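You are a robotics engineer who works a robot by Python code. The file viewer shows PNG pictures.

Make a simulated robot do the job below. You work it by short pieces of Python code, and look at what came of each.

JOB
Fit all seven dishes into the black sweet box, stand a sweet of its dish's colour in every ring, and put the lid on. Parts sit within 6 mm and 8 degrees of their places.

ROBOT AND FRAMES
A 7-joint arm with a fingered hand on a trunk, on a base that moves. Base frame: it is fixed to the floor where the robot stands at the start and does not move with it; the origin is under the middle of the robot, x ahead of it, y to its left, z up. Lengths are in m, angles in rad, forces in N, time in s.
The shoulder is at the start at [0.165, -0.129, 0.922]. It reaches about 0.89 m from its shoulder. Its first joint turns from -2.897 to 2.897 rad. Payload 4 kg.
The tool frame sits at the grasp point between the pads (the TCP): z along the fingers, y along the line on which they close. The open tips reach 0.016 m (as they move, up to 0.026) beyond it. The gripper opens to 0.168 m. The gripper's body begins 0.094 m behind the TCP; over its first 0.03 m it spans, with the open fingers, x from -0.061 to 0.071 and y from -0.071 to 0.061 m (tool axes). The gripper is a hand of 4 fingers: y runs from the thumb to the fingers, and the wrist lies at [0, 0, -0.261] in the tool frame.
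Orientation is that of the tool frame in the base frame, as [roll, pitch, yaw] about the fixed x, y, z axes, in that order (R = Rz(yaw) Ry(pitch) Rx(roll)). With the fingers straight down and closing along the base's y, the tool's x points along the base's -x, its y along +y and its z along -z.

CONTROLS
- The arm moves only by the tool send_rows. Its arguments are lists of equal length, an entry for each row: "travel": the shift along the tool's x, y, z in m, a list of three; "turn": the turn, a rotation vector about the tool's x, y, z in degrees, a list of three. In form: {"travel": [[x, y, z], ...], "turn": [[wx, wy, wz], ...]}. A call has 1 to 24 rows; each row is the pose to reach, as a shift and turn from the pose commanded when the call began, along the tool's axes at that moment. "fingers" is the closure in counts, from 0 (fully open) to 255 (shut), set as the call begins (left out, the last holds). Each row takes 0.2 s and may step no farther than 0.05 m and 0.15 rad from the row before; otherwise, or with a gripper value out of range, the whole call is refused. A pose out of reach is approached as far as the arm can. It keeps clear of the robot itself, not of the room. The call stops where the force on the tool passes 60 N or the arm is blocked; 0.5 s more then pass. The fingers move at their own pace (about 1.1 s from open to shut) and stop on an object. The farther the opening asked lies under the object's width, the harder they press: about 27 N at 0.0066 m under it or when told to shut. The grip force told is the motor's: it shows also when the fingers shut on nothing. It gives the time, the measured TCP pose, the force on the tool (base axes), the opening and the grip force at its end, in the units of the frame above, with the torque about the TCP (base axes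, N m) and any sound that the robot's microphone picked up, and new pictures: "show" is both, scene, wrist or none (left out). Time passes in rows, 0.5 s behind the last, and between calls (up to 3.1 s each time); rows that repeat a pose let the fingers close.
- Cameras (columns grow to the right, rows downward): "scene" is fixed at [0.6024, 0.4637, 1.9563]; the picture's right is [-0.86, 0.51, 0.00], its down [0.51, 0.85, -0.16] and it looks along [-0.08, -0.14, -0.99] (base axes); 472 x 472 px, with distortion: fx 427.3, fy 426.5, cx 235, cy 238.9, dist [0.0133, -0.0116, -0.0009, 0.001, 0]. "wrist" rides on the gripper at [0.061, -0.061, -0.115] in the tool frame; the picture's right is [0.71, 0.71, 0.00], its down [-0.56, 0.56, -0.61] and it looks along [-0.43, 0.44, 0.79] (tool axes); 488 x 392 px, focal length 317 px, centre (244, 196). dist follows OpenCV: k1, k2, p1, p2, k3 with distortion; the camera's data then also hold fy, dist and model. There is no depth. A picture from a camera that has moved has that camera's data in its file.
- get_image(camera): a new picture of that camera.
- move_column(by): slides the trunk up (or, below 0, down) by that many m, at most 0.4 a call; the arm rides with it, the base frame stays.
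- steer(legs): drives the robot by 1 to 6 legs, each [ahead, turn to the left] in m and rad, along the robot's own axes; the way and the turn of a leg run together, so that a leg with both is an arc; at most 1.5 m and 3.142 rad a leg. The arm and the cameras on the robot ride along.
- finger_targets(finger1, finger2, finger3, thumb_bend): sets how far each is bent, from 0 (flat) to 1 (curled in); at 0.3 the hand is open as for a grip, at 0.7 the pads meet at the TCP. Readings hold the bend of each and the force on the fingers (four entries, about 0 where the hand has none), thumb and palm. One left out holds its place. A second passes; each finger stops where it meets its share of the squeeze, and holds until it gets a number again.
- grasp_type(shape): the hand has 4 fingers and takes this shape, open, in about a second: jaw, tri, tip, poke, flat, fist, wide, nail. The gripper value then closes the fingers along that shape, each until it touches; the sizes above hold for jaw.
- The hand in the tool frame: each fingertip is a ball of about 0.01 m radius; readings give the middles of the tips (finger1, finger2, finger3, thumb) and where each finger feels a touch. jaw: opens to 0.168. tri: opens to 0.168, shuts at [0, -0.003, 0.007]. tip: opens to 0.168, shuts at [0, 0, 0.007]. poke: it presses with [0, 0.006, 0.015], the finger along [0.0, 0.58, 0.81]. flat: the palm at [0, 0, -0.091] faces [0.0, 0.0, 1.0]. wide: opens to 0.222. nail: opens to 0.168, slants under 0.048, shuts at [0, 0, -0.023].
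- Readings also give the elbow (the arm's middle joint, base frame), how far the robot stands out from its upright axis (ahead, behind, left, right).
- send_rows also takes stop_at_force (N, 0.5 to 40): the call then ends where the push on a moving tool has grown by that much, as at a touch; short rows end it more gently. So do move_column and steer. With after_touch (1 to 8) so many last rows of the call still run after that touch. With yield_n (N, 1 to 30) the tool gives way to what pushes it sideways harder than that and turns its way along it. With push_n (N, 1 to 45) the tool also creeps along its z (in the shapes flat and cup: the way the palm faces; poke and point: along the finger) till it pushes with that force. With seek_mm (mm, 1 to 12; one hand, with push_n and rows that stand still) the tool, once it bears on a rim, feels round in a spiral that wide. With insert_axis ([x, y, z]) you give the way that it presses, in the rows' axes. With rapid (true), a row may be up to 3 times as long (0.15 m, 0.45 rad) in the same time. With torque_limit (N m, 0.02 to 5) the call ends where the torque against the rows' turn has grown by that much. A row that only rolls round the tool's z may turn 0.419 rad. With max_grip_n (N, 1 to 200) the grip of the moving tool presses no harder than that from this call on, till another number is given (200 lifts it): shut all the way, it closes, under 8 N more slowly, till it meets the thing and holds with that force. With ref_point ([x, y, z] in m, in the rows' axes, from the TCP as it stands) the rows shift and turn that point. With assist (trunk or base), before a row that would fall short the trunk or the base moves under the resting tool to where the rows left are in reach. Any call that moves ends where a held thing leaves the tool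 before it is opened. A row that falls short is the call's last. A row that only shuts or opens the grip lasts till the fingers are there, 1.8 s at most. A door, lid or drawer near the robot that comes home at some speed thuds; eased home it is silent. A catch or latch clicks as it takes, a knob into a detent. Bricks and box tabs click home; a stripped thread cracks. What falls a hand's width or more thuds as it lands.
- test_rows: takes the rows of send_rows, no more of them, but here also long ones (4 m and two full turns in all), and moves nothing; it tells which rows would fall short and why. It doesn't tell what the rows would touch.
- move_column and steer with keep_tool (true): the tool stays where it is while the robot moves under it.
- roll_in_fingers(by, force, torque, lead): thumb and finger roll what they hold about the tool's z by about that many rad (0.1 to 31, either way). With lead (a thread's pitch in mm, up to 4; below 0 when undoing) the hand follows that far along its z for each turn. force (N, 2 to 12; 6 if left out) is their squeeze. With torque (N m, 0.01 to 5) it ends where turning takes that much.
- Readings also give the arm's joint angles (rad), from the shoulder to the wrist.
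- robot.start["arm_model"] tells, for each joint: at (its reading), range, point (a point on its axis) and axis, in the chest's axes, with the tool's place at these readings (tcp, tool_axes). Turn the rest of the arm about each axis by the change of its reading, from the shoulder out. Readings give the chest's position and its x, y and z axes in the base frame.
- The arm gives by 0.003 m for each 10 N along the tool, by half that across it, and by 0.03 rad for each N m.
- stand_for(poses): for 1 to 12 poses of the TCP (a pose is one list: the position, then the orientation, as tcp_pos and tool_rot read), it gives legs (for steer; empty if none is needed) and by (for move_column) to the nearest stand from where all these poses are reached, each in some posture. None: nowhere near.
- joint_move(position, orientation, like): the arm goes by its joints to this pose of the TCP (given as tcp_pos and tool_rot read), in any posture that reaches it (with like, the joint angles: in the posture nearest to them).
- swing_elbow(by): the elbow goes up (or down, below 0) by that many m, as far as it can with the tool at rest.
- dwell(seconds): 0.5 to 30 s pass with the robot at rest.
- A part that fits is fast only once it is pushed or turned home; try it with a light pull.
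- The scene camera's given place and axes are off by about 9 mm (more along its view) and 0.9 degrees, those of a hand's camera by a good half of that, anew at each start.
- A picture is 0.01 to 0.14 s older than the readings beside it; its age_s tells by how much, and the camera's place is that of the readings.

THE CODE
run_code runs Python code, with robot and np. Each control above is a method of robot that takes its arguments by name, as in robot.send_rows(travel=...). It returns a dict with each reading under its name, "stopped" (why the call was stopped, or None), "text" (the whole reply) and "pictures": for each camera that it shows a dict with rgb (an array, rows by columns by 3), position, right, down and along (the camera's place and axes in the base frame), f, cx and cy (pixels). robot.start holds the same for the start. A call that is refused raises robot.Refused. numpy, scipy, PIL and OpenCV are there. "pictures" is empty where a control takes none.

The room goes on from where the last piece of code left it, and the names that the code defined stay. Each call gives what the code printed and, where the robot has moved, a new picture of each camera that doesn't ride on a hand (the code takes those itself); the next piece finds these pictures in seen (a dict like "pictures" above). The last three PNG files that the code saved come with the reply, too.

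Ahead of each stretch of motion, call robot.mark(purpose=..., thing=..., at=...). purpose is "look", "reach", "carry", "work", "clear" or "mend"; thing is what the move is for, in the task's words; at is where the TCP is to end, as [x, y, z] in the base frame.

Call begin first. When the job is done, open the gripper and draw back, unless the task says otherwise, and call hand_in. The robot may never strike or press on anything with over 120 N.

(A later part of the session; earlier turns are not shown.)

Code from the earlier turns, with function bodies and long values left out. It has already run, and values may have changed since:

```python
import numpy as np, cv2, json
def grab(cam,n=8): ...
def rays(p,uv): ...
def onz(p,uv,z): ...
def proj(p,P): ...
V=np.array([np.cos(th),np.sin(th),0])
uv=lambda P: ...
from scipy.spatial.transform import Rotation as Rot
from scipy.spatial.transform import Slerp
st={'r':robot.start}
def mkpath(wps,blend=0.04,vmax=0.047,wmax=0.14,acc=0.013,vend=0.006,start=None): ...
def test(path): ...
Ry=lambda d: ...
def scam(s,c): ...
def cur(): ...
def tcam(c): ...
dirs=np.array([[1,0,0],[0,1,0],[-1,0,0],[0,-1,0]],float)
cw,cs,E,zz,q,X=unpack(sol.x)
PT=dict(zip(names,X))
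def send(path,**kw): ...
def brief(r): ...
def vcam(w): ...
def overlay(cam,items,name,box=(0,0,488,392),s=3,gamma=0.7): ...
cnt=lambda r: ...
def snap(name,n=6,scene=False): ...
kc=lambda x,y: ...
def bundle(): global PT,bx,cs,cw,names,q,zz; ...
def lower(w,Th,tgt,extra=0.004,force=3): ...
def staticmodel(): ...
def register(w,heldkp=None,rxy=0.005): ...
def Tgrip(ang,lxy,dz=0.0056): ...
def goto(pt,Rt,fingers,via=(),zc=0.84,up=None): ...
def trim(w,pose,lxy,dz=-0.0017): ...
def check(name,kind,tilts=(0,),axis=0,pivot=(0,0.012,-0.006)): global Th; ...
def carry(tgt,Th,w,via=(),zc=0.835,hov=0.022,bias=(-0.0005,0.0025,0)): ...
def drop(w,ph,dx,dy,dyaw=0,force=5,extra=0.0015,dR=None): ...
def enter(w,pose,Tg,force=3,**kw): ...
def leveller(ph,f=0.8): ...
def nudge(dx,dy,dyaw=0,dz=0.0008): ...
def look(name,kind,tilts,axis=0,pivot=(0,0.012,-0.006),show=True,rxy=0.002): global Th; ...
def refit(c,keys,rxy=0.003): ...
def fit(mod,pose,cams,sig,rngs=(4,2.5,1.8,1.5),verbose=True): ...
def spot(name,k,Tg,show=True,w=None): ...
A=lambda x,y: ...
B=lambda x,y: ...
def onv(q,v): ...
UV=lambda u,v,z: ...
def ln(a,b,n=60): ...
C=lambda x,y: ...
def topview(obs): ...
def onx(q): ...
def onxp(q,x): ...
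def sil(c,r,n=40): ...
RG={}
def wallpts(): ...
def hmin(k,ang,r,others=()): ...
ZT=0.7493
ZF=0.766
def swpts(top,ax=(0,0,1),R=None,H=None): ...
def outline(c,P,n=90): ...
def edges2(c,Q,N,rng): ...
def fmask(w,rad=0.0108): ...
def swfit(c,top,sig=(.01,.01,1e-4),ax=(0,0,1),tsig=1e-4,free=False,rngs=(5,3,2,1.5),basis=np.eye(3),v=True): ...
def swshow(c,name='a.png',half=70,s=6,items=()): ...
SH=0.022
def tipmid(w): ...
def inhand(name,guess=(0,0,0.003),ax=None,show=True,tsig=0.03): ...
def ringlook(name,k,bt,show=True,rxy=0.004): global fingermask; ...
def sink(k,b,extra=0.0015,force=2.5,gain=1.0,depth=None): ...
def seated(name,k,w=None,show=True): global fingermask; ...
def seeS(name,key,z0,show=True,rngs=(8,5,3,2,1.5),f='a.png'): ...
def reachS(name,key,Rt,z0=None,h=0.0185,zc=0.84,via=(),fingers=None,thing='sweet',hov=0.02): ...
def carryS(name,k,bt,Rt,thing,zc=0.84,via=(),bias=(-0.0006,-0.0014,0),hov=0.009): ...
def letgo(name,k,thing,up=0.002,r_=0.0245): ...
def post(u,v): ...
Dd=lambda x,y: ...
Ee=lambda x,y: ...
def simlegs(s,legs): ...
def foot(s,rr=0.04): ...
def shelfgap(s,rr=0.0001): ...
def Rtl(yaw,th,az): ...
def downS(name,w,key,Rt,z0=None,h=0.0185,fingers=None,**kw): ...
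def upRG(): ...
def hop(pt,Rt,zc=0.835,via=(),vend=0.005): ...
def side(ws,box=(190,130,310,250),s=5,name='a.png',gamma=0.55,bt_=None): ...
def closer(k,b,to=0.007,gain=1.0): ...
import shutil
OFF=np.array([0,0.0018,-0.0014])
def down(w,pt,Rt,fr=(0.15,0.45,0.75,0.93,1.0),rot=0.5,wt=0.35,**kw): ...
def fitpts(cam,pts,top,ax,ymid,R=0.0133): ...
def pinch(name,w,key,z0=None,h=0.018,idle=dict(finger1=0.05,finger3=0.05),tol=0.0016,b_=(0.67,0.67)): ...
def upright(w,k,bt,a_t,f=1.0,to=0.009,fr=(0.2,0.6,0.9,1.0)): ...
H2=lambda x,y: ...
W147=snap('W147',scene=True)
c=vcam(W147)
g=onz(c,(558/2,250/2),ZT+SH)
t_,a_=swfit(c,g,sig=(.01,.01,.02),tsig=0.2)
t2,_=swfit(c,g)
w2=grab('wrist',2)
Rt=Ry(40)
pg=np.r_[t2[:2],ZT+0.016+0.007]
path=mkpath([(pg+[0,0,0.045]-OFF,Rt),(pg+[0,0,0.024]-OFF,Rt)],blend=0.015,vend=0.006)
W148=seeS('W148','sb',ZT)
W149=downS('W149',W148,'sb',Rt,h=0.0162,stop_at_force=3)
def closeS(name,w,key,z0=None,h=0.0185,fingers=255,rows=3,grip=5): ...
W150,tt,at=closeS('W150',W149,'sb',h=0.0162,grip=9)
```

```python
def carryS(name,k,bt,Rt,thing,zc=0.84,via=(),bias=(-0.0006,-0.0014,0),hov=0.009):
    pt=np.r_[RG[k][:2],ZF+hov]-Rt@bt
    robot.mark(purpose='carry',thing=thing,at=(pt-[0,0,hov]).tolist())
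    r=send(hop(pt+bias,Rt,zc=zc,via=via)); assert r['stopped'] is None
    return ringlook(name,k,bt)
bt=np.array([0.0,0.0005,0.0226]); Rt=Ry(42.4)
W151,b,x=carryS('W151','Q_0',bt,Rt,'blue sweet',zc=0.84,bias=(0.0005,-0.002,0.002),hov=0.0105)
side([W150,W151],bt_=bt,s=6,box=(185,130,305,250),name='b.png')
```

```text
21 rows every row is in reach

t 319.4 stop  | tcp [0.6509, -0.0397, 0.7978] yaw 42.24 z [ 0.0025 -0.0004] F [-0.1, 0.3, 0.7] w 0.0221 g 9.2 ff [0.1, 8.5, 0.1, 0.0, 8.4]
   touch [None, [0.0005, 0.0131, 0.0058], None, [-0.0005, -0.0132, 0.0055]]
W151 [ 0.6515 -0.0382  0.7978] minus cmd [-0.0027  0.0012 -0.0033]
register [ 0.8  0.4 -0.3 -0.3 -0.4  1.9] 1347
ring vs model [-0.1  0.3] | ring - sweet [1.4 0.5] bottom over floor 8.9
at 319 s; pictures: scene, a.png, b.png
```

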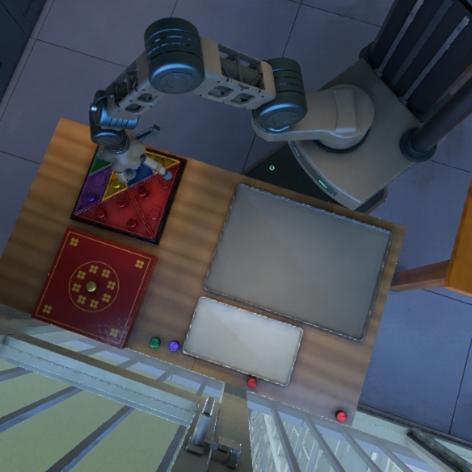

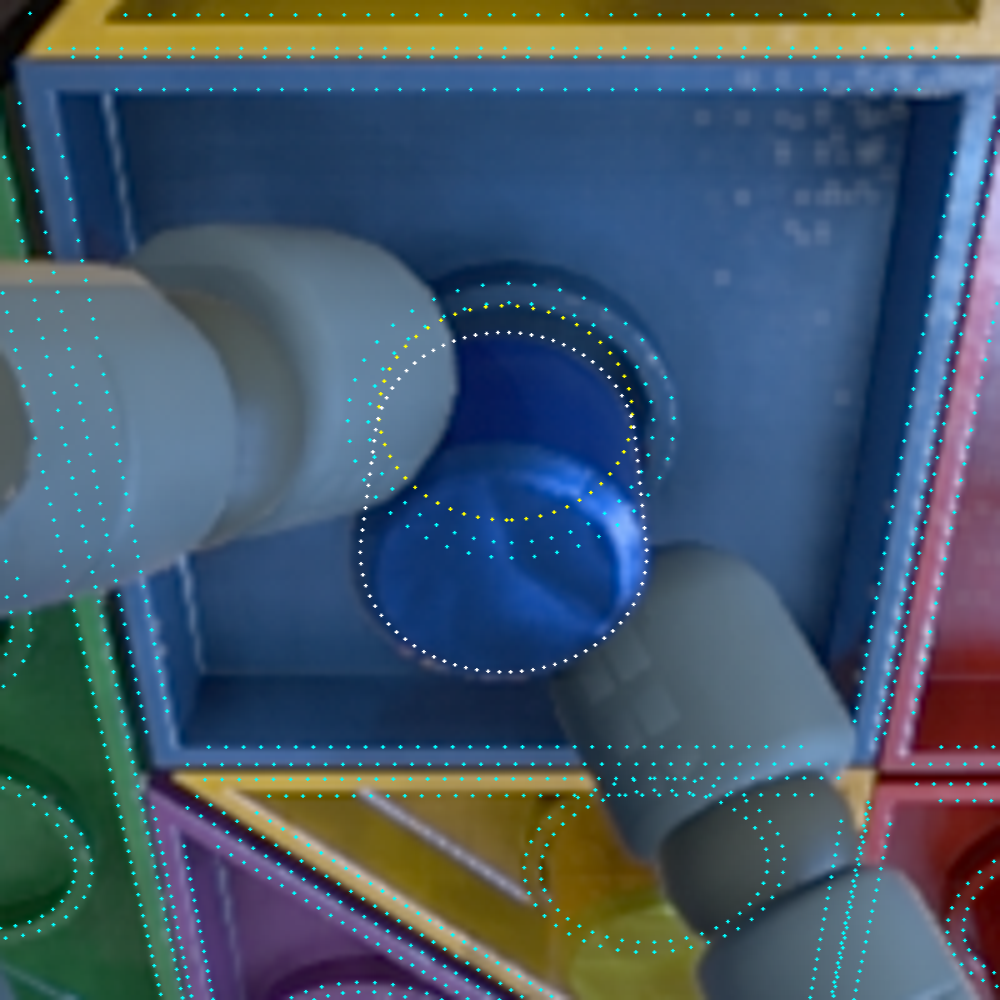

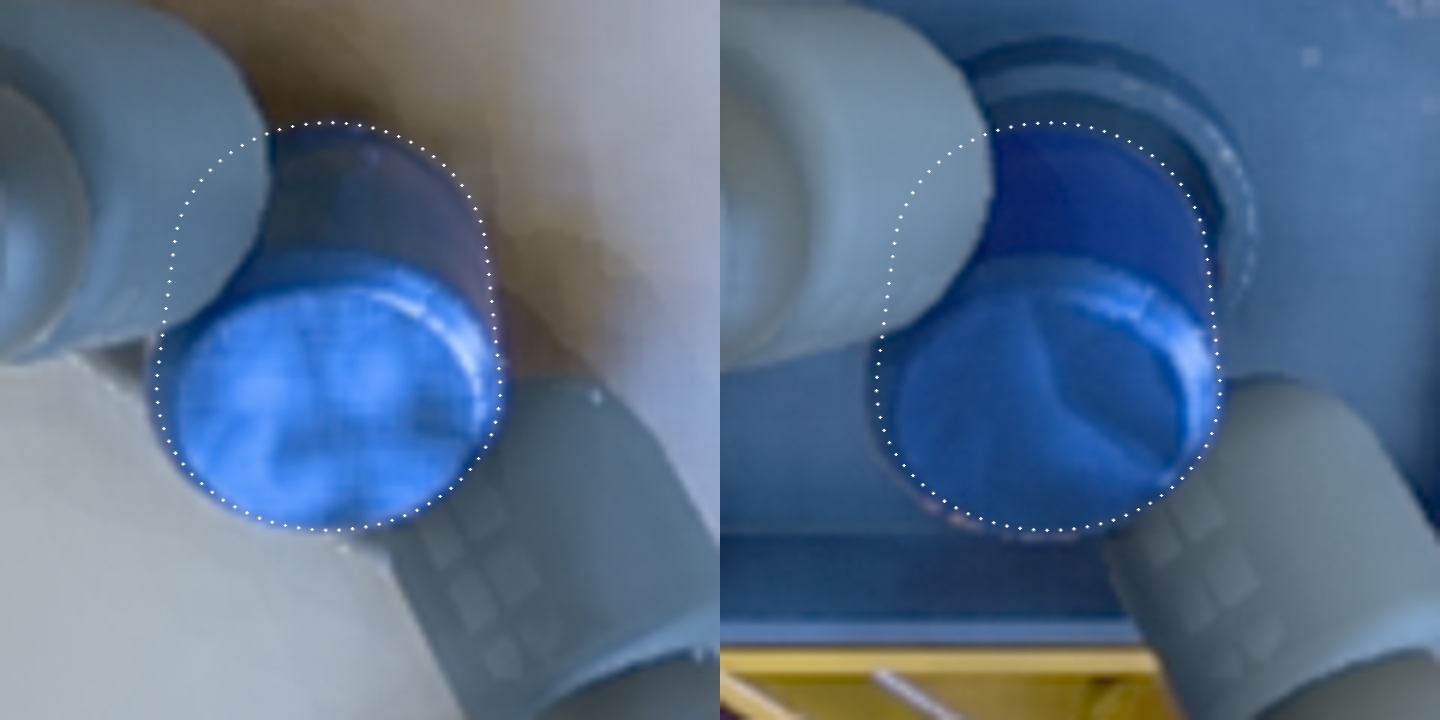

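```python
r=sink('Q_0',b,gain=0.9,extra=0.0008)
W152,b,x=ringlook('W152','Q_0',bt); shutil.copy('a.png','b.png')
if b[2]-ZF<0.002 and np.linalg.norm(RG['Q_0'][:2]-b[:2])<0.0022:
    W153=letgo('W153','Q_0','blue sweet',up=0.0005,r_=0.028)
```

```text
t 320.8 stop  | tcp [0.6547, -0.0397, 0.7878] yaw 42.12 z [ 0.0025 -0.0004] F [0.0, -0.2, -0.1] w 0.0221 g 8.8 ff [0.1, 8.5, 0.0, 0.0, 8.5]
   touch [None, [-0.0001, 0.0128, 0.0059], None, [0.0003, -0.0126, 0.0061]]
W152 [ 0.6546 -0.0386  0.788 ] minus cmd [-0.0008  0.0003 -0.0034]
register [ 0.1  0.5 -0.1 -0.1 -1.4  3.4] 1293
ring vs model [-0.   0.2] | ring - sweet [-1.1  0.8] bottom over floor -0.8
t 322.3 stop  | tcp [0.6545, -0.0381, 0.7884] yaw 42.12 z [ 0.0025 -0.0004] F [0.7, -0.9, 0.2] w 0.0362 g 0.1 ff [0.0, 0.1, 0.1, 0.1, 0.0]
W153 [ 0.6545 -0.0367  0.7887] minus cmd [-0.0009  0.0023 -0.0032]
register [ 0.1  0.   0.  -0.1 -1.2  3.8] 1388
sweet [ 0.6544 -0.0369  0.7876] shift [ 0.3  0.2 -0.4] tilt [ 0. -0.] R,H  n 71 med 0.44
at 322 s; pictures: scene, b.png, a.png
```

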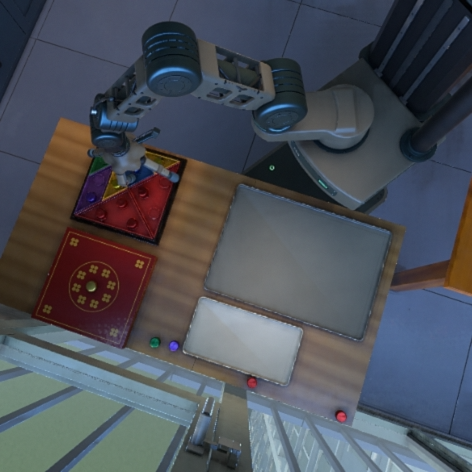

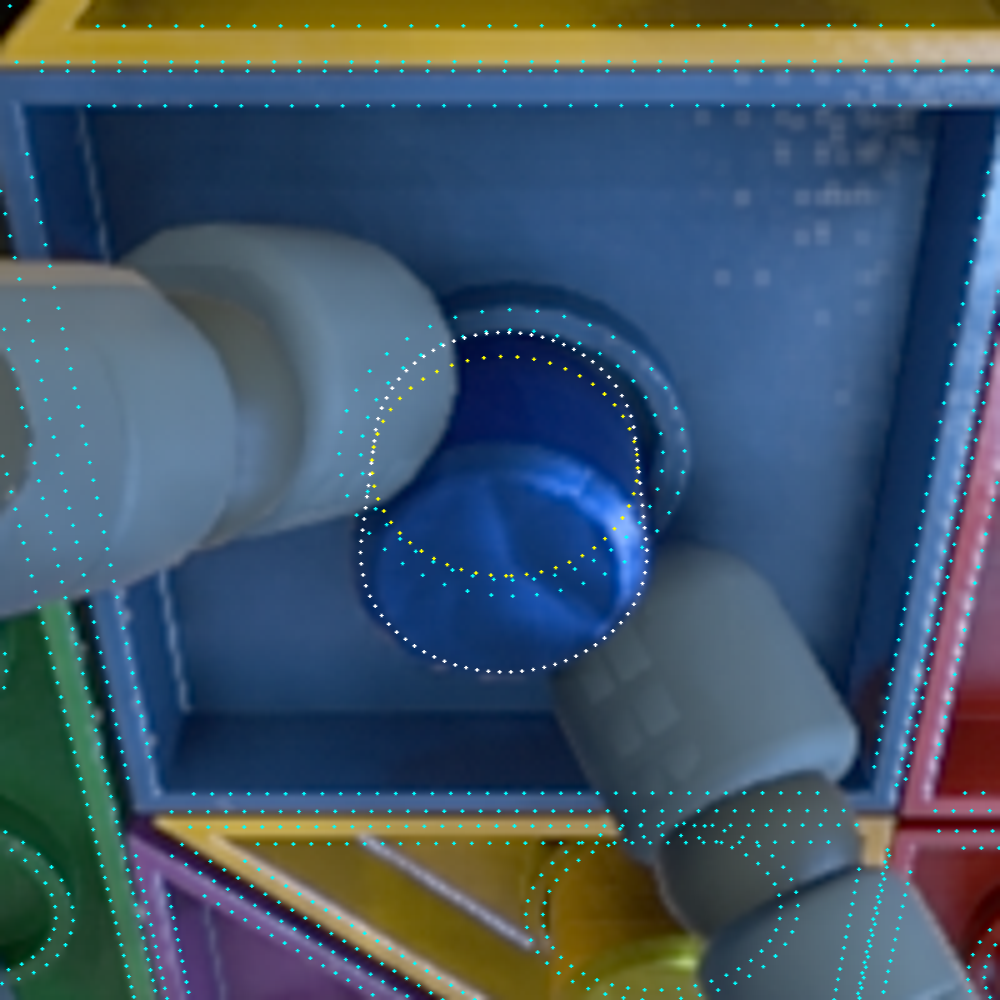

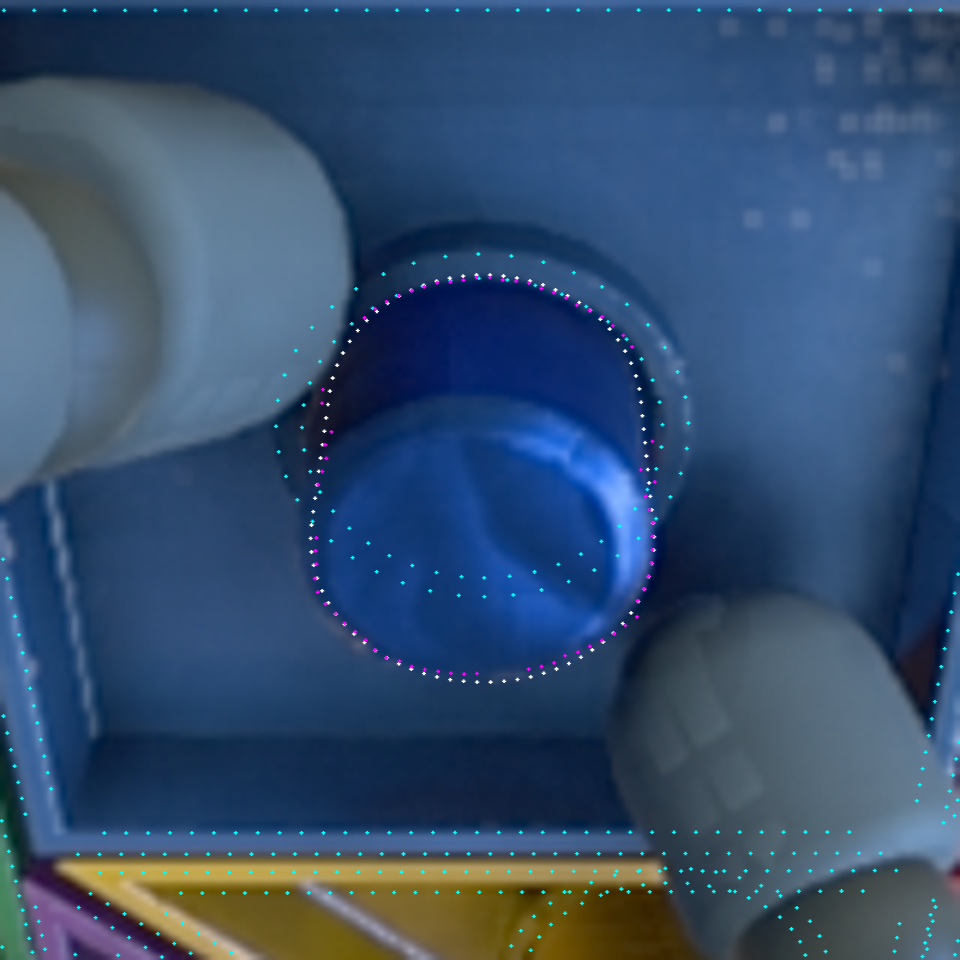

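```python
p,R=cur(); robot.mark(purpose='clear',thing='blue sweet',at=(p+[0,0,0.06]).tolist())
r=send([(p+[0,0,d],R) for d in (0.008,0.026,0.048,0.06)],max_grip_n=200)
robot.mark(purpose='reach',thing='green sweet',at=[0.842,0.419,0.772])
r=robot.finger_targets(finger3=1.0); st['r']=r; brief(r); print(r['fingertips'],r['bend'])
W154=snap('W154',scene=True); overlay(vcam(W154),[],'a.png',s=2,gamma=0.6)
```

```text
t 323.5 stop  | tcp [0.6535, -0.0386, 0.8506] yaw 42.12 z [ 0.0039 -0.0019] F [-0.4, 0.4, 1.1] w 0.0362 g 0.2 ff [0.1, 0.0, 0.1, 0.0, 0.0]
t 324.8 stop  | tcp [0.6536, -0.0385, 0.8501] yaw 42.12 z [ 0.0025 -0.0004] F [-0.3, 0.7, 0.3] w 0.1133 g 0.1 ff [0.1, 0.0, 0.1, 0.1, 0.1]
   mean force [0.17, 0.0, 0.03]
[[0.1237, -0.0001, -0.0123], [0.0, 0.0282, 0.0072], [-0.081, -0.0002, 0.0115], [0.0004, -0.028, 0.008]] [0.05, 0.61, 0.35, 0.61]
W154 [ 0.6536 -0.0374  0.8495] minus cmd [-0.0018  0.0015 -0.0024]
at 325 s; pictures: scene, a.png
```

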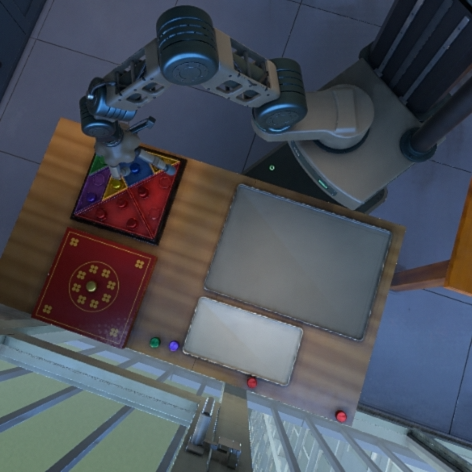

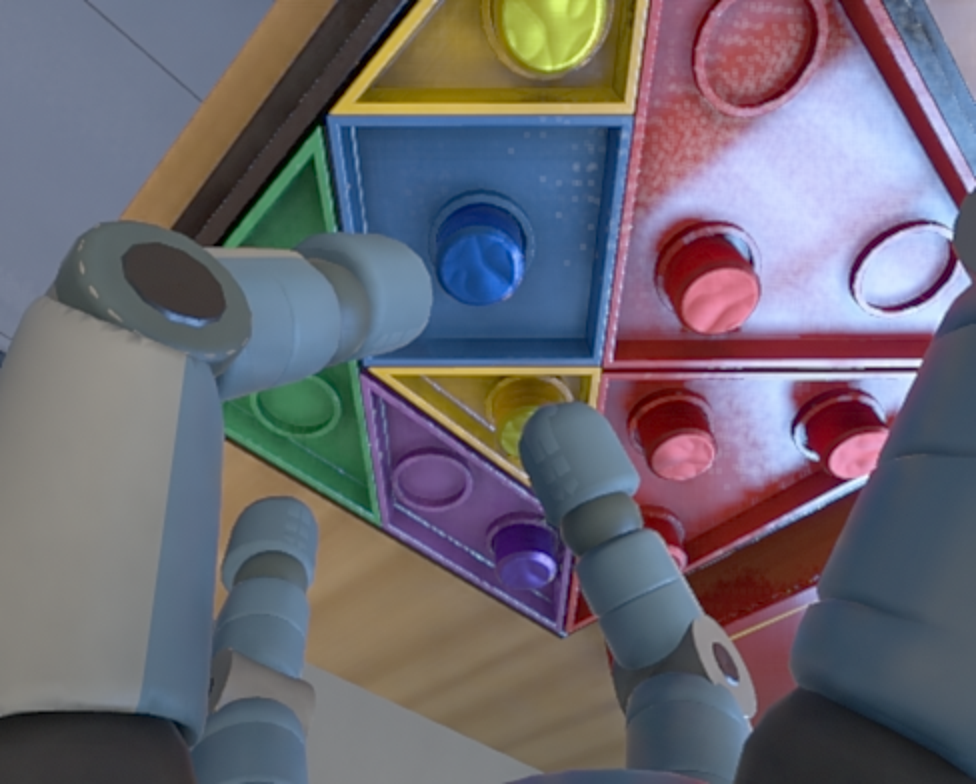

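```python
dirv=lambda a:np.array([np.cos(np.radians(a)),np.sin(np.radians(a)),0])
Rt=Rtl(-79,20,11); pre=np.r_[PT['sg2'][:2],0.85]-dirv(11)*0.125; print(pre,uv(pre))
p,R=cur(); Rm=Rtl(-18,6,11)
path=mkpath([((p+pre)/2+[0,0,0.015],Rm),(pre,Rt)],blend=0.1,wmax=0.145,vend=0.008); print(len(path)); test(path)
r=send(path); print(r['fingertips'],r['bend'],r['joint angles'])
W155=snap('W155',scene=True); overlay(vcam(W155),[],'a.png',s=2,gamma=0.6)
```

```text
[0.7195 0.3948 0.85  ] [-0.174  0.802]
18
every row is in reach
fingertips at the last pose, as now bent (base frame): [[0.829, 0.416, 0.902], [0.727, 0.368, 0.841], [0.648, 0.382, 0.809], [0.716, 0.423, 0.841]]
t 328.9 stop  | tcp [0.717, 0.3934, 0.8486] yaw -79.31 z [0.3348 0.0646] F [-0.7, 1.2, 0.3] w 0.1133 g 0.0 ff [0.0, 0.0, 0.1, 0.0, 0.0]
[[0.1237, -0.0001, -0.0123], [0.0, 0.0282, 0.0072], [0.0232, 0.0002, -0.0376], [0.0004, -0.028, 0.008]] [0.05, 0.61, 0.94, 0.61] [-0.365, 0.15, 0.518, 2.033, 0.051, 0.246, 1.695]
W155 [0.7199 0.3939 0.8494] minus cmd [ 0.0004 -0.0009 -0.0006]
at 329 s; pictures: scene, a.png
```

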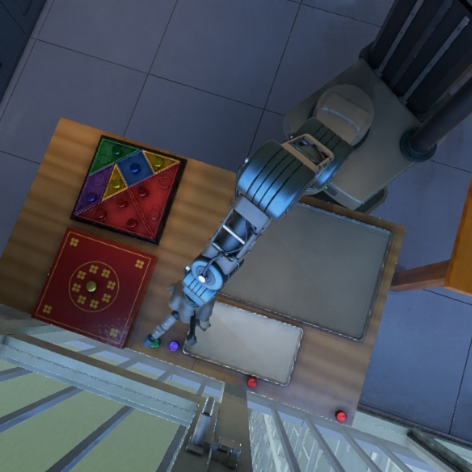

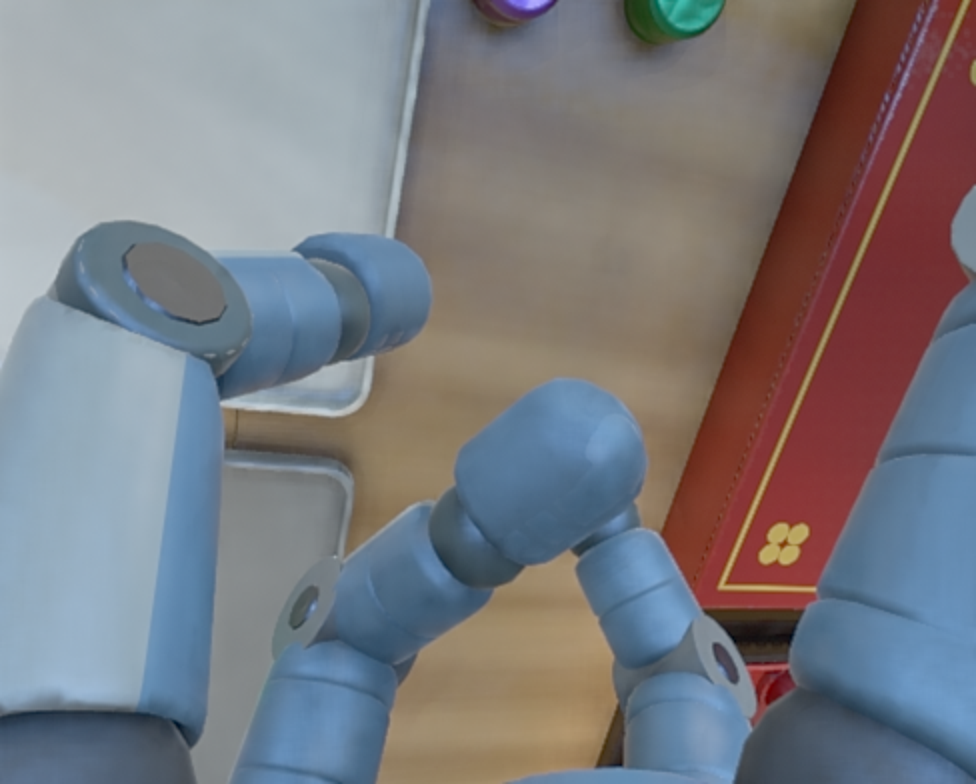

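```python
cam=tcam(cw); d_=rays(cam,(305/2,605/2))[0]; print('knuckle3',cam['position']+d_*(-0.011-cam['position'][1])/d_[1])
def links(tips):
    out=[]
    for i,t in enumerate(tips):
        d=dirs[i]; r_=t@d
        if t[2]<-0.025 and r_<0.0: kn=d*0.036+[0,0,-0.035]
        else: kn=d*(0.060+(r_-0.025)*0.55 if r_<0.045 else 0.071+(r_-0.045)*0.15)+[0,0,-0.041-max(0,min(r_,0.06)-0.025)*0.35]
        out.append((t,kn,d*0.04+[0,0,-0.097]))
    return out
def fmask(w,rad=0.0108):
    m=np.zeros((392,488),np.uint8); cam=tcam(cw); g=np.array(list(np.ndindex(12,24)))*[np.pi/11,np.pi/12]; Sp=np.c_[np.sin(g[:,0])*np.cos(g[:,1]),np.sin(g[:,0])*np.sin(g[:,1]),np.cos(g[:,0])]
    for t,kn,base in links(w['tips']):
        for a,ra,b,rb in [(t,rad+(0.0012 if t[2]<-0.025 else 0),kn,0.013),(kn,0.015,base,0.018)]:
            P=np.r_[a+Sp*ra,b+Sp*rb]; P=P[(P-cam['position'])@cam['along']>0.012]
            if len(P)>3: cv2.fillConvexPoly(m,cv2.convexHull(proj(cam,P).clip(-4000,4000).astype(np.int32)),1)
    return m
def extents(p,R,tips):
    P=[];rad=[]
    for t,kn,base in links(np.array(tips)): P+=[t,kn,base]; rad+=[0.0117,0.012,0.014]
    a=np.linspace(0,6.28,24); P+=list(np.c_[0.063*np.cos(a),0.063*np.sin(a),0*a-0.094]); rad+=[0]*24
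    P+=[np.array([0.061,-0.061,-0.115])]; rad+=[0.025]
    W=p+np.array(P)@R.T; rad=np.array(rad); v=W[:,:2]@V[:2]+rad; z=W[:,2]-rad
    print('max v %.3f (part %d)'%(v.max(),v.argmax()),'low z per finger tip/knuckle',z[:12].reshape(4,3)[:,:2].round(3).tolist())
tp_=[[0.031,0,0.009],[0,0.028,0.007],[0.023,0,-0.0376],[0,-0.028,0.007]]
pg=np.r_[PT['sg2'][:2],ZT+0.0165]-Rt@[0,0,0.007]; extents(pg,Rt,tp_)
r=robot.finger_targets(finger1=0.60,finger3=0.95); st['r']=r; print(r['fingertips'],r['bend'])
path=mkpath([(pg+[0,0,0.055]-OFF-dirv(11)*0.003,Rt),(pg+[0,0,0.026]-OFF,Rt)],blend=0.025,acc=0.008,vend=0.005); print(len(path)); test(path)
r=send(path); print(r['fingertips'],r['bend'])
W156=seeS('W156','sg2',ZT); overlay(vcam(W156),[],'b.png',s=2,gamma=0.6)
```

```text
knuckle3 [-0.0343 -0.011  -0.0419]
max v 0.979 (part 36) low z per finger tip/knuckle [[0.763, 0.823], [0.754, 0.8], [0.804, 0.781], [0.754, 0.8]]
[[0.075, -0.0003, 0.0127], [0.0, 0.0282, 0.0072], [0.0233, -0.0003, -0.0413], [0.0004, -0.028, 0.008]] [0.38, 0.61, 0.95, 0.61]
9
every row is in reach
fingertips at the last pose, as now bent (base frame): [[0.913, 0.431, 0.811], [0.847, 0.39, 0.791], [0.847, 0.418, 0.844], [0.836, 0.445, 0.791]]
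t 332.5 stop  | tcp [0.8388, 0.4162, 0.7975] yaw -79.10 z [0.3338 0.0648] F [-0.1, -0.3, 0.0] w 0.0265 g 0.0 ff [0.1, 0.1, 0.1, 0.0, 0.0]
[[0.0313, -0.0003, 0.0069], [0.0, 0.0282, 0.0072], [0.0233, -0.0003, -0.0413], [0.0004, -0.028, 0.008]] [0.6, 0.61, 0.95, 0.61]
W156 [0.8414 0.4159 0.7978] minus cmd [ 0.0016 -0.0005 -0.002 ]
sweet [0.8446 0.4195 0.7713] shift [ 2.5  0.8 -0. ] tilt [-0.  0.] R,H  n 66 med 0.15
in tool [-0.0054 -0.0029  0.0262]
at 332 s; pictures: scene, a.png, b.png
```

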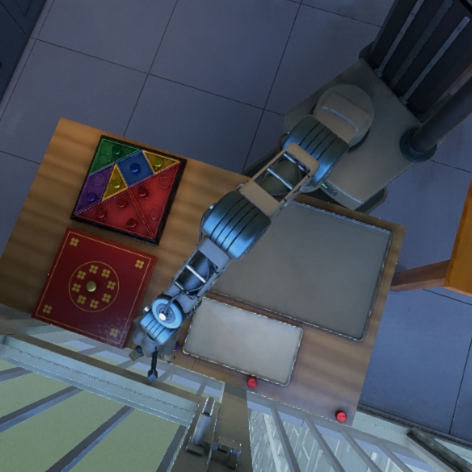

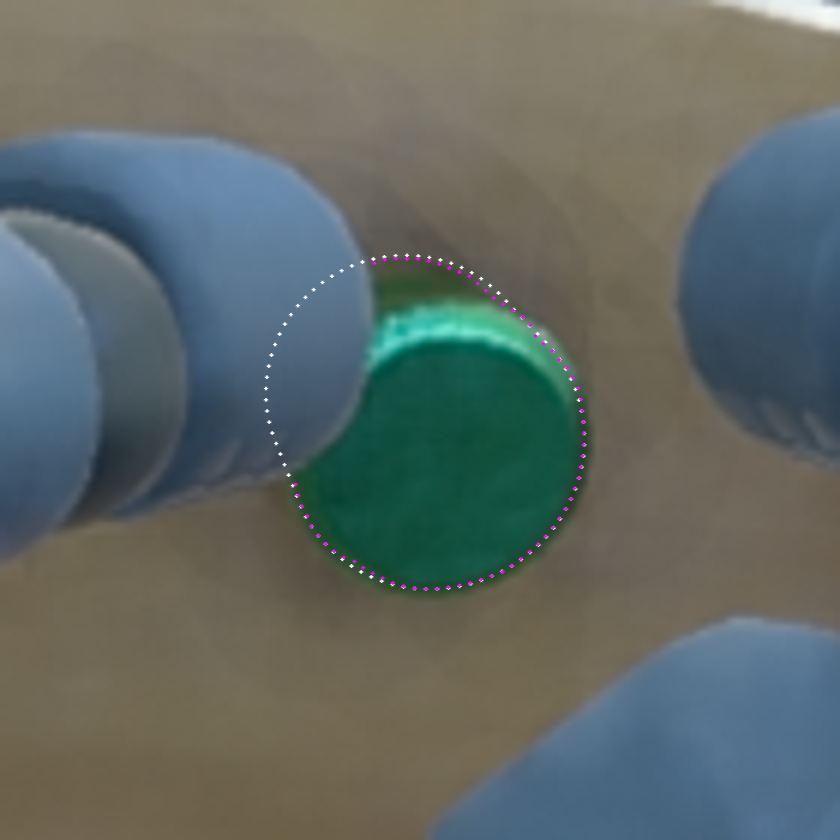

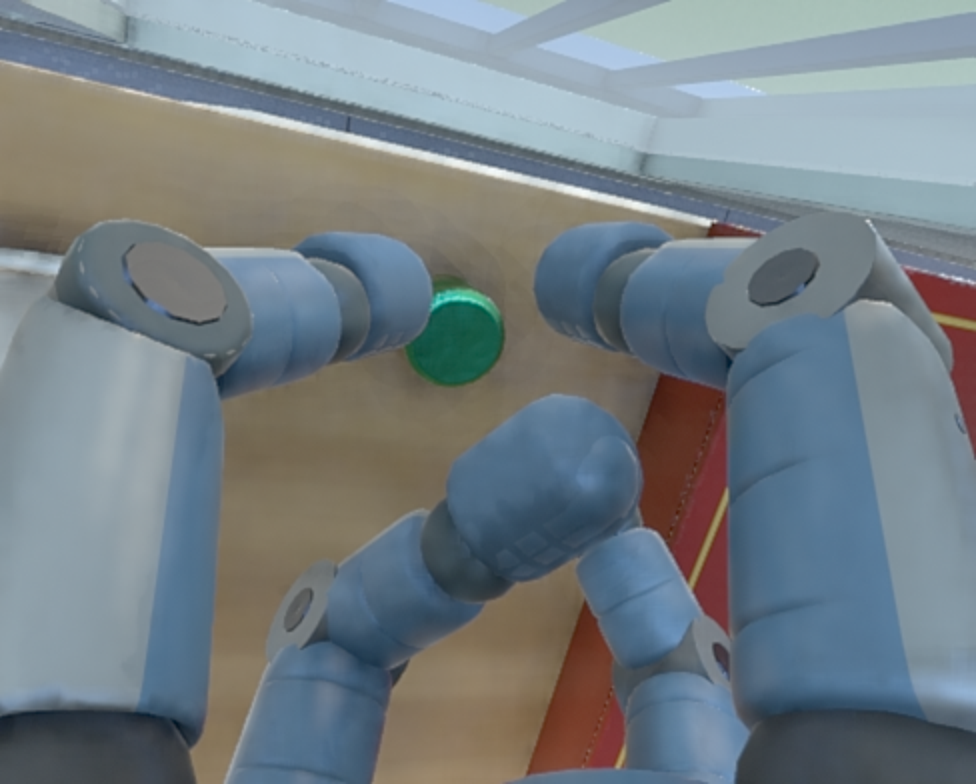

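```python
S6=scam(grab('scene',10),cs); cpos=vcam(W156)['position']; print(cpos,uv(cpos))
overlay(S6,[([cpos],(255,0,0)),(ln(UV(-0.3,0.968,cpos[2]),UV(-0.05,0.968,cpos[2]),26),(0,255,0)),(ln(UV(-0.3,0.985,cpos[2]),UV(-0.05,0.985,cpos[2]),26),(255,255,0))],'a.png',box=(110,310,220,410),s=9,gamma=0.6)
print(uv(PT['sg2']))
```

```text
[0.8513 0.4794 0.9241] [-0.197  0.957]
[-0.238  0.913]
at 332 s; pictures: a.png
```

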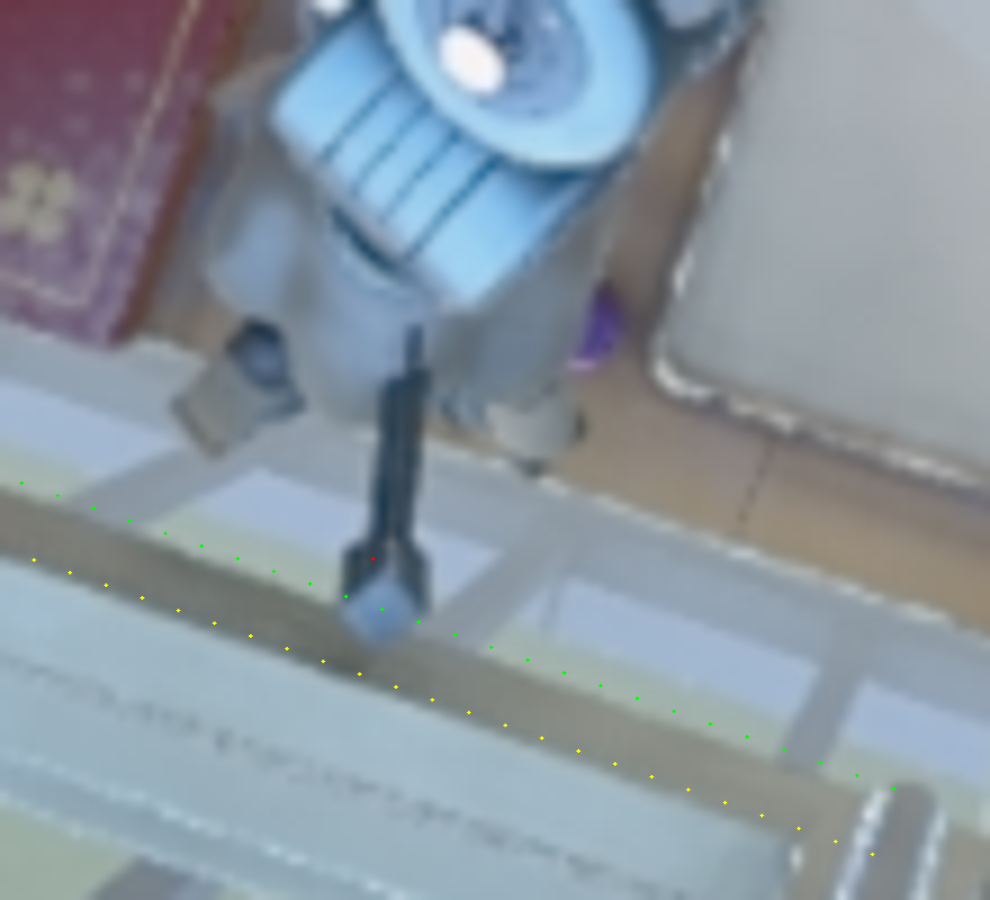

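```python
Rt=Rtl(-74,28,16); pg=np.r_[PT['sg2'][:2],ZT+0.0165]-Rt@[0,0,0.007]; extents(pg,Rt,W156['tips'])
def down2(w,pt,Rt,fr=(0.05,0.15,0.35,0.62,0.85,0.96,1.0),rf=(0.3,0.7,0.95,1,1,1,1),wt=0.5,**kw):
    pc=pt-(wt*(w['tp']-w['cmd'][0])+(1-wt)*OFF); p0,R0=cur(); sl=Slerp([0,1],Rot.from_matrix([R0,Rt])); o=np.array([0,0,0.007])
    a=p0+R0@o; b_=pc+Rt@o; d=b_-a
    return send([(a+d*[g,g,f]-sl(g).as_matrix()@o,sl(g).as_matrix()) for f,g in zip(fr,rf)],**kw)
r=down2(W156,pg,Rt,stop_at_force=3,max_grip_n=5)
W157=seeS('W157','sg2',ZT,rngs=(5,3,2,1.5)); overlay(vcam(W157),[],'b.png',s=2,gamma=0.6)
print('sweet - pinch (tool)',(np.r_[PT['sg2'][:2],ZT+0.0165]-W157['tp'])@W157['tR']-[0,0,0.007])
```

```text
max v 0.960 (part 36) low z per finger tip/knuckle [[0.769, 0.828], [0.754, 0.797], [0.808, 0.774], [0.753, 0.797]]
t 334.3 stop  | tcp [0.8401, 0.4186, 0.7703] yaw -74.17 z [0.4497 0.1296] F [-1.1, -0.4, -0.3] w 0.0265 g 0.0 ff [0.1, 0.0, 0.0, 0.0, 0.1]
W157 [0.842  0.4187 0.771 ] minus cmd [ 0.0014  0.0008 -0.0027]
sweet [0.8446 0.4193 0.7713] shift [-0.  -0.2 -0. ] tilt [-0. -0.] R,H  n 66 med 0.34
in tool [0.0025 0.0002 0.001 ]
sweet - pinch (tool) [-0.0001  0.0002 -0.0012]
at 334 s; pictures: scene, a.png, b.png
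```

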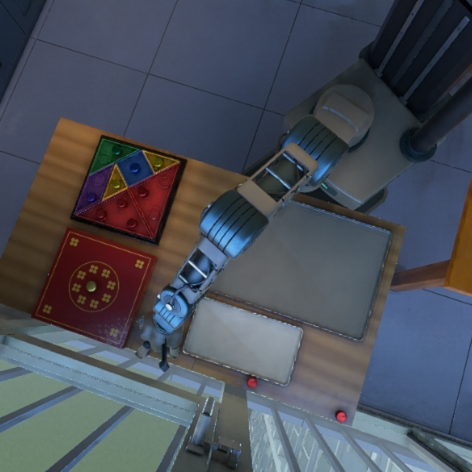

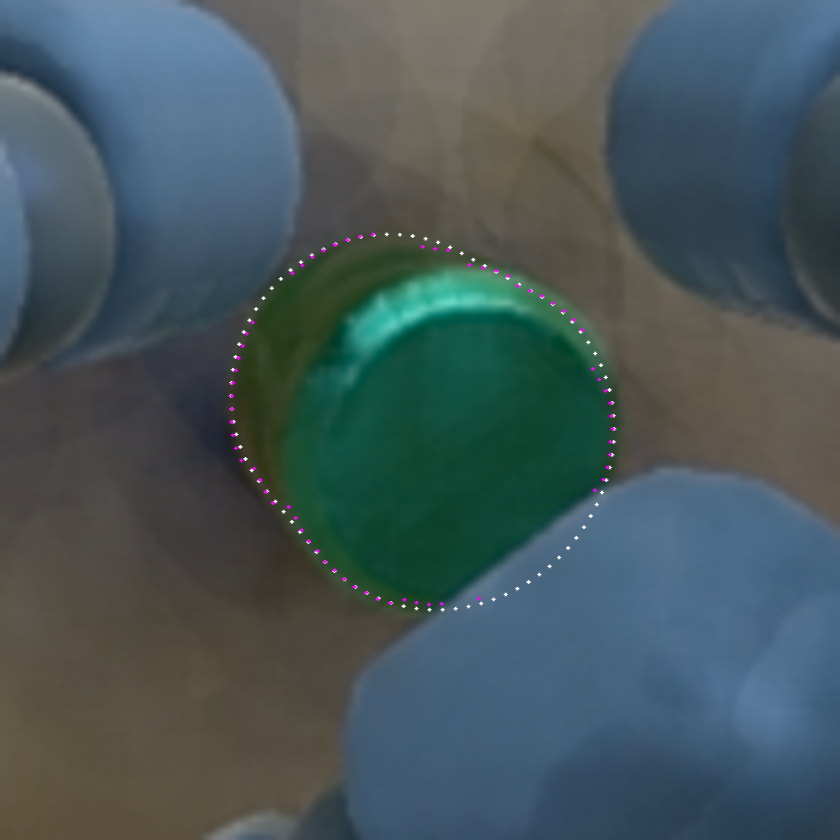

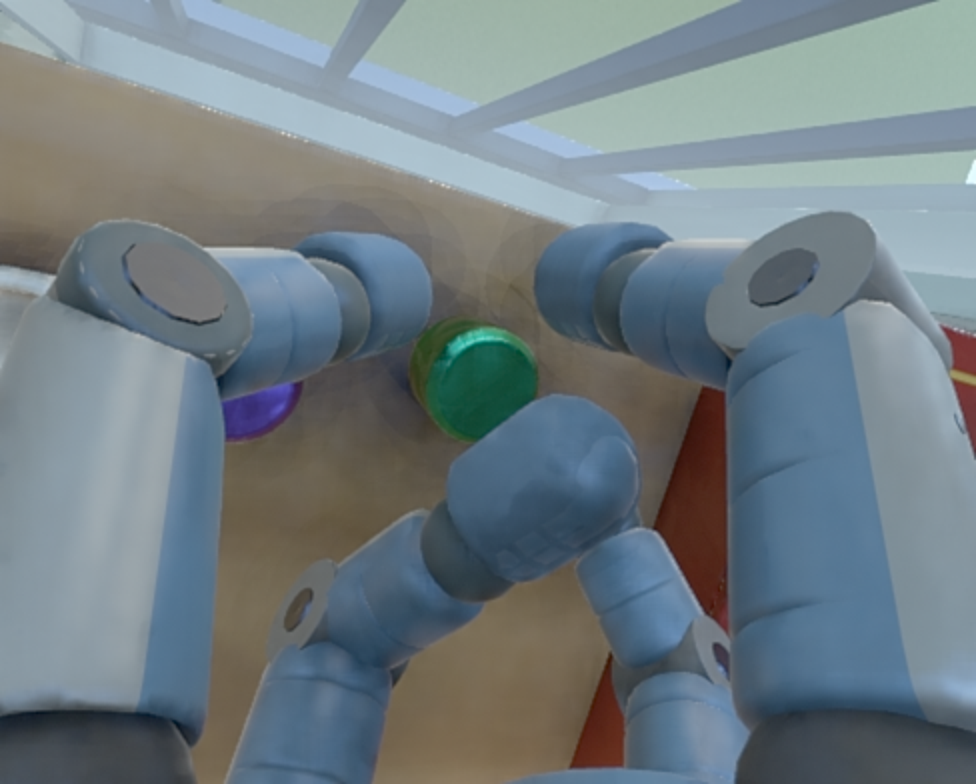

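```python
def inhand2(name,guess,tsig=0.02,f='a.png'):
    w=snap(name); c=vcam(w); c['mask']=fmask(w,0.0104); g=np.array(guess,float); g[1]=tipmid(w)[1]
    t_,a_=swfit(c,w['tp']+w['tR']@g,sig=(.003,.0008,.001),tsig=tsig,basis=w['tR'],rngs=(4,2.5,1.5,1.5)); swshow(c,f)
    tt=(t_-w['tp'])@w['tR']; at=a_@w['tR']; print('top in tool',tt.round(4),'bottom',(tt-at*SH).round(4),'tips',w['tips'][[1,3]].tolist()); return w,tt,at
r=robot.finger_targets(finger2=0.68,thumb_bend=0.655); st['r']=r; brief(r)
p,R=cur(); r=send([(p,R)]*3); print(r['fingertips'],r['bend'])
W158,tt,at=inhand2('W158',(0.0025,0,0.001))
```

```text
t 335.6 stop  | tcp [0.8401, 0.4186, 0.7705] yaw -74.17 z [0.4497 0.1296] F [-0.4, 0.5, -1.1] w 0.0227 g 0.4 ff [0.0, 0.4, 0.0, 0.0, 0.4]
   mean force [-0.14, -0.11, -0.08]
   touch [None, None, None, [0.0007, -0.0129, 0.0064]]
t 336.7 stop  | tcp [0.8401, 0.4184, 0.7706] yaw -74.17 z [0.4497 0.1296] F [-0.4, -0.4, 0.5] w 0.0224 g 0.9 ff [0.0, 0.8, 0.0, 0.0, 0.7]
   mean force [-0.08, -0.12, 0.26]
   touch [None, [-0.001, 0.0147, 0.0069], None, [-0.0003, -0.0125, 0.0075]]
[[0.0313, -0.0003, 0.0069], [0.0, 0.0229, 0.0074], [0.0233, -0.0003, -0.0413], [0.0001, -0.0203, 0.0064]] [0.6, 0.63, 0.95, 0.64]
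W158 [0.842  0.4185 0.7713] minus cmd [ 0.0013  0.0006 -0.0024]
sweet [0.8448 0.4186 0.7709] shift [-0.3 -0.7  0.6] tilt [ 0.2 -0. ] R,H  n 48 med 0.30
top in tool [0.0022 0.0006 0.0016] bottom [-0.0081  0.0006  0.0211] tips [[0.0, 0.0229, 0.0074], [0.0001, -0.0203, 0.0064]]
at 337 s; pictures: scene, a.png
```

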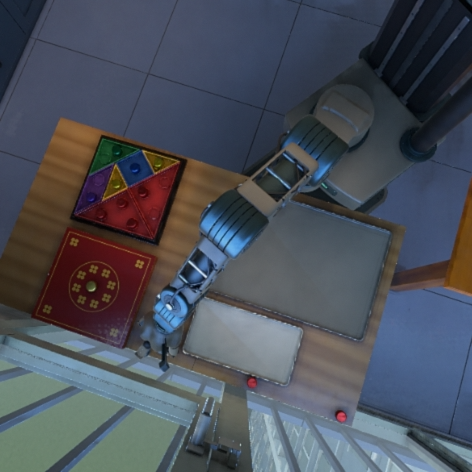

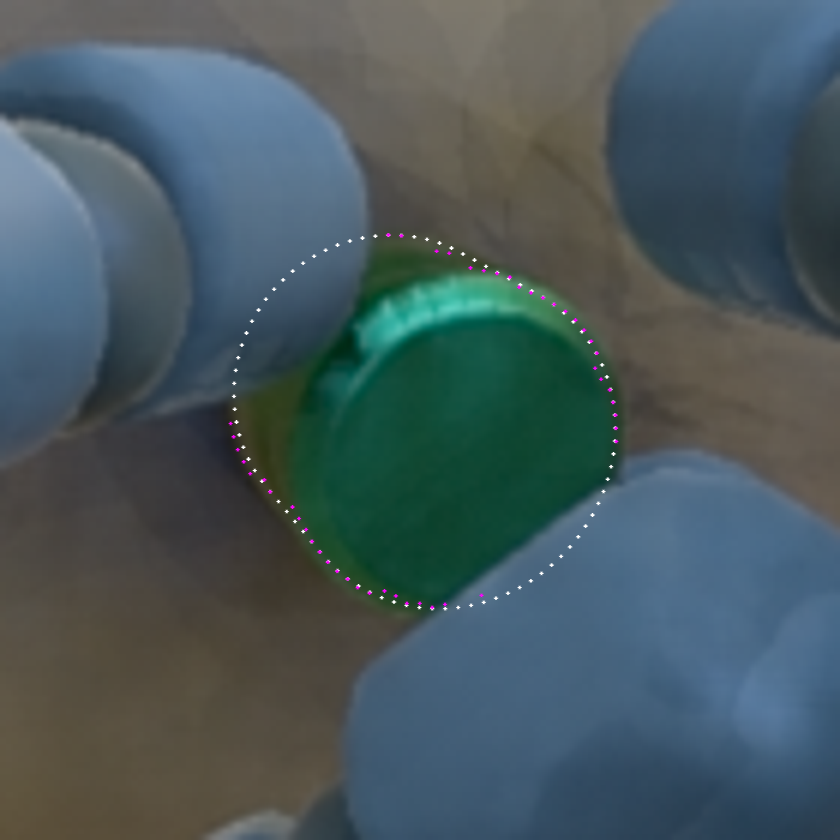

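```python
def carryS(name,k,bt,Rt,thing,zc=0.84,via=(),bias=(-0.0006,-0.0014,0),hov=0.009,**kw):
    pt=np.r_[RG[k][:2],ZF+hov]-Rt@bt
    robot.mark(purpose='carry',thing=thing,at=(pt-[0,0,hov]).tolist())
    r=send(hop(pt+bias,Rt,zc=zc,via=via),**kw); assert r['stopped'] is None; print(r['fingertips'],r['joint angles'])
    return ringlook(name,k,bt)
bt=np.array([-0.0079,0.0009,0.0207]); Rt=Rtl(-150,28,-60)
W159,b,x=carryS('W159','M_0',bt,Rt,'green sweet',zc=0.84,bias=(0.0005,-0.001,0.003),hov=0.012,max_grip_n=6)
side([W158,W159],bt_=bt,s=6,box=(180,130,300,250),name='b.png')
```

```text
17 rows every row is in reach

t 340.6 stop  | tcp [0.7146, -0.1096, 0.7988] yaw -150.17 z [ 0.2323 -0.4093] F [-0.1, -1.1, -0.5] w 0.0212 g 1.3 ff [0.0, 1.5, 0.1, 0.1, 1.5]
   touch [None, [-0.0007, 0.0153, 0.0073], None, [-0.0009, -0.011, 0.007]]
[[0.0313, -0.0003, 0.0069], [0.0, 0.0229, 0.0074], [0.0233, -0.0003, -0.0413], [-0.0003, -0.0188, 0.0065]] [0.072, 0.536, 0.817, 1.789, 0.257, 0.11, 2.049]
W159 [ 0.7152 -0.1106  0.7995] minus cmd [-0.0005 -0.0014 -0.0035]
register [-1.7  2.2 -0.7  0.1 -0.2  1.9] 442
ring vs model [-0.2  0. ] | ring - sweet [1.8 0.2] bottom over floor 10.9
at 341 s; pictures: scene, a.png, b.png
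```

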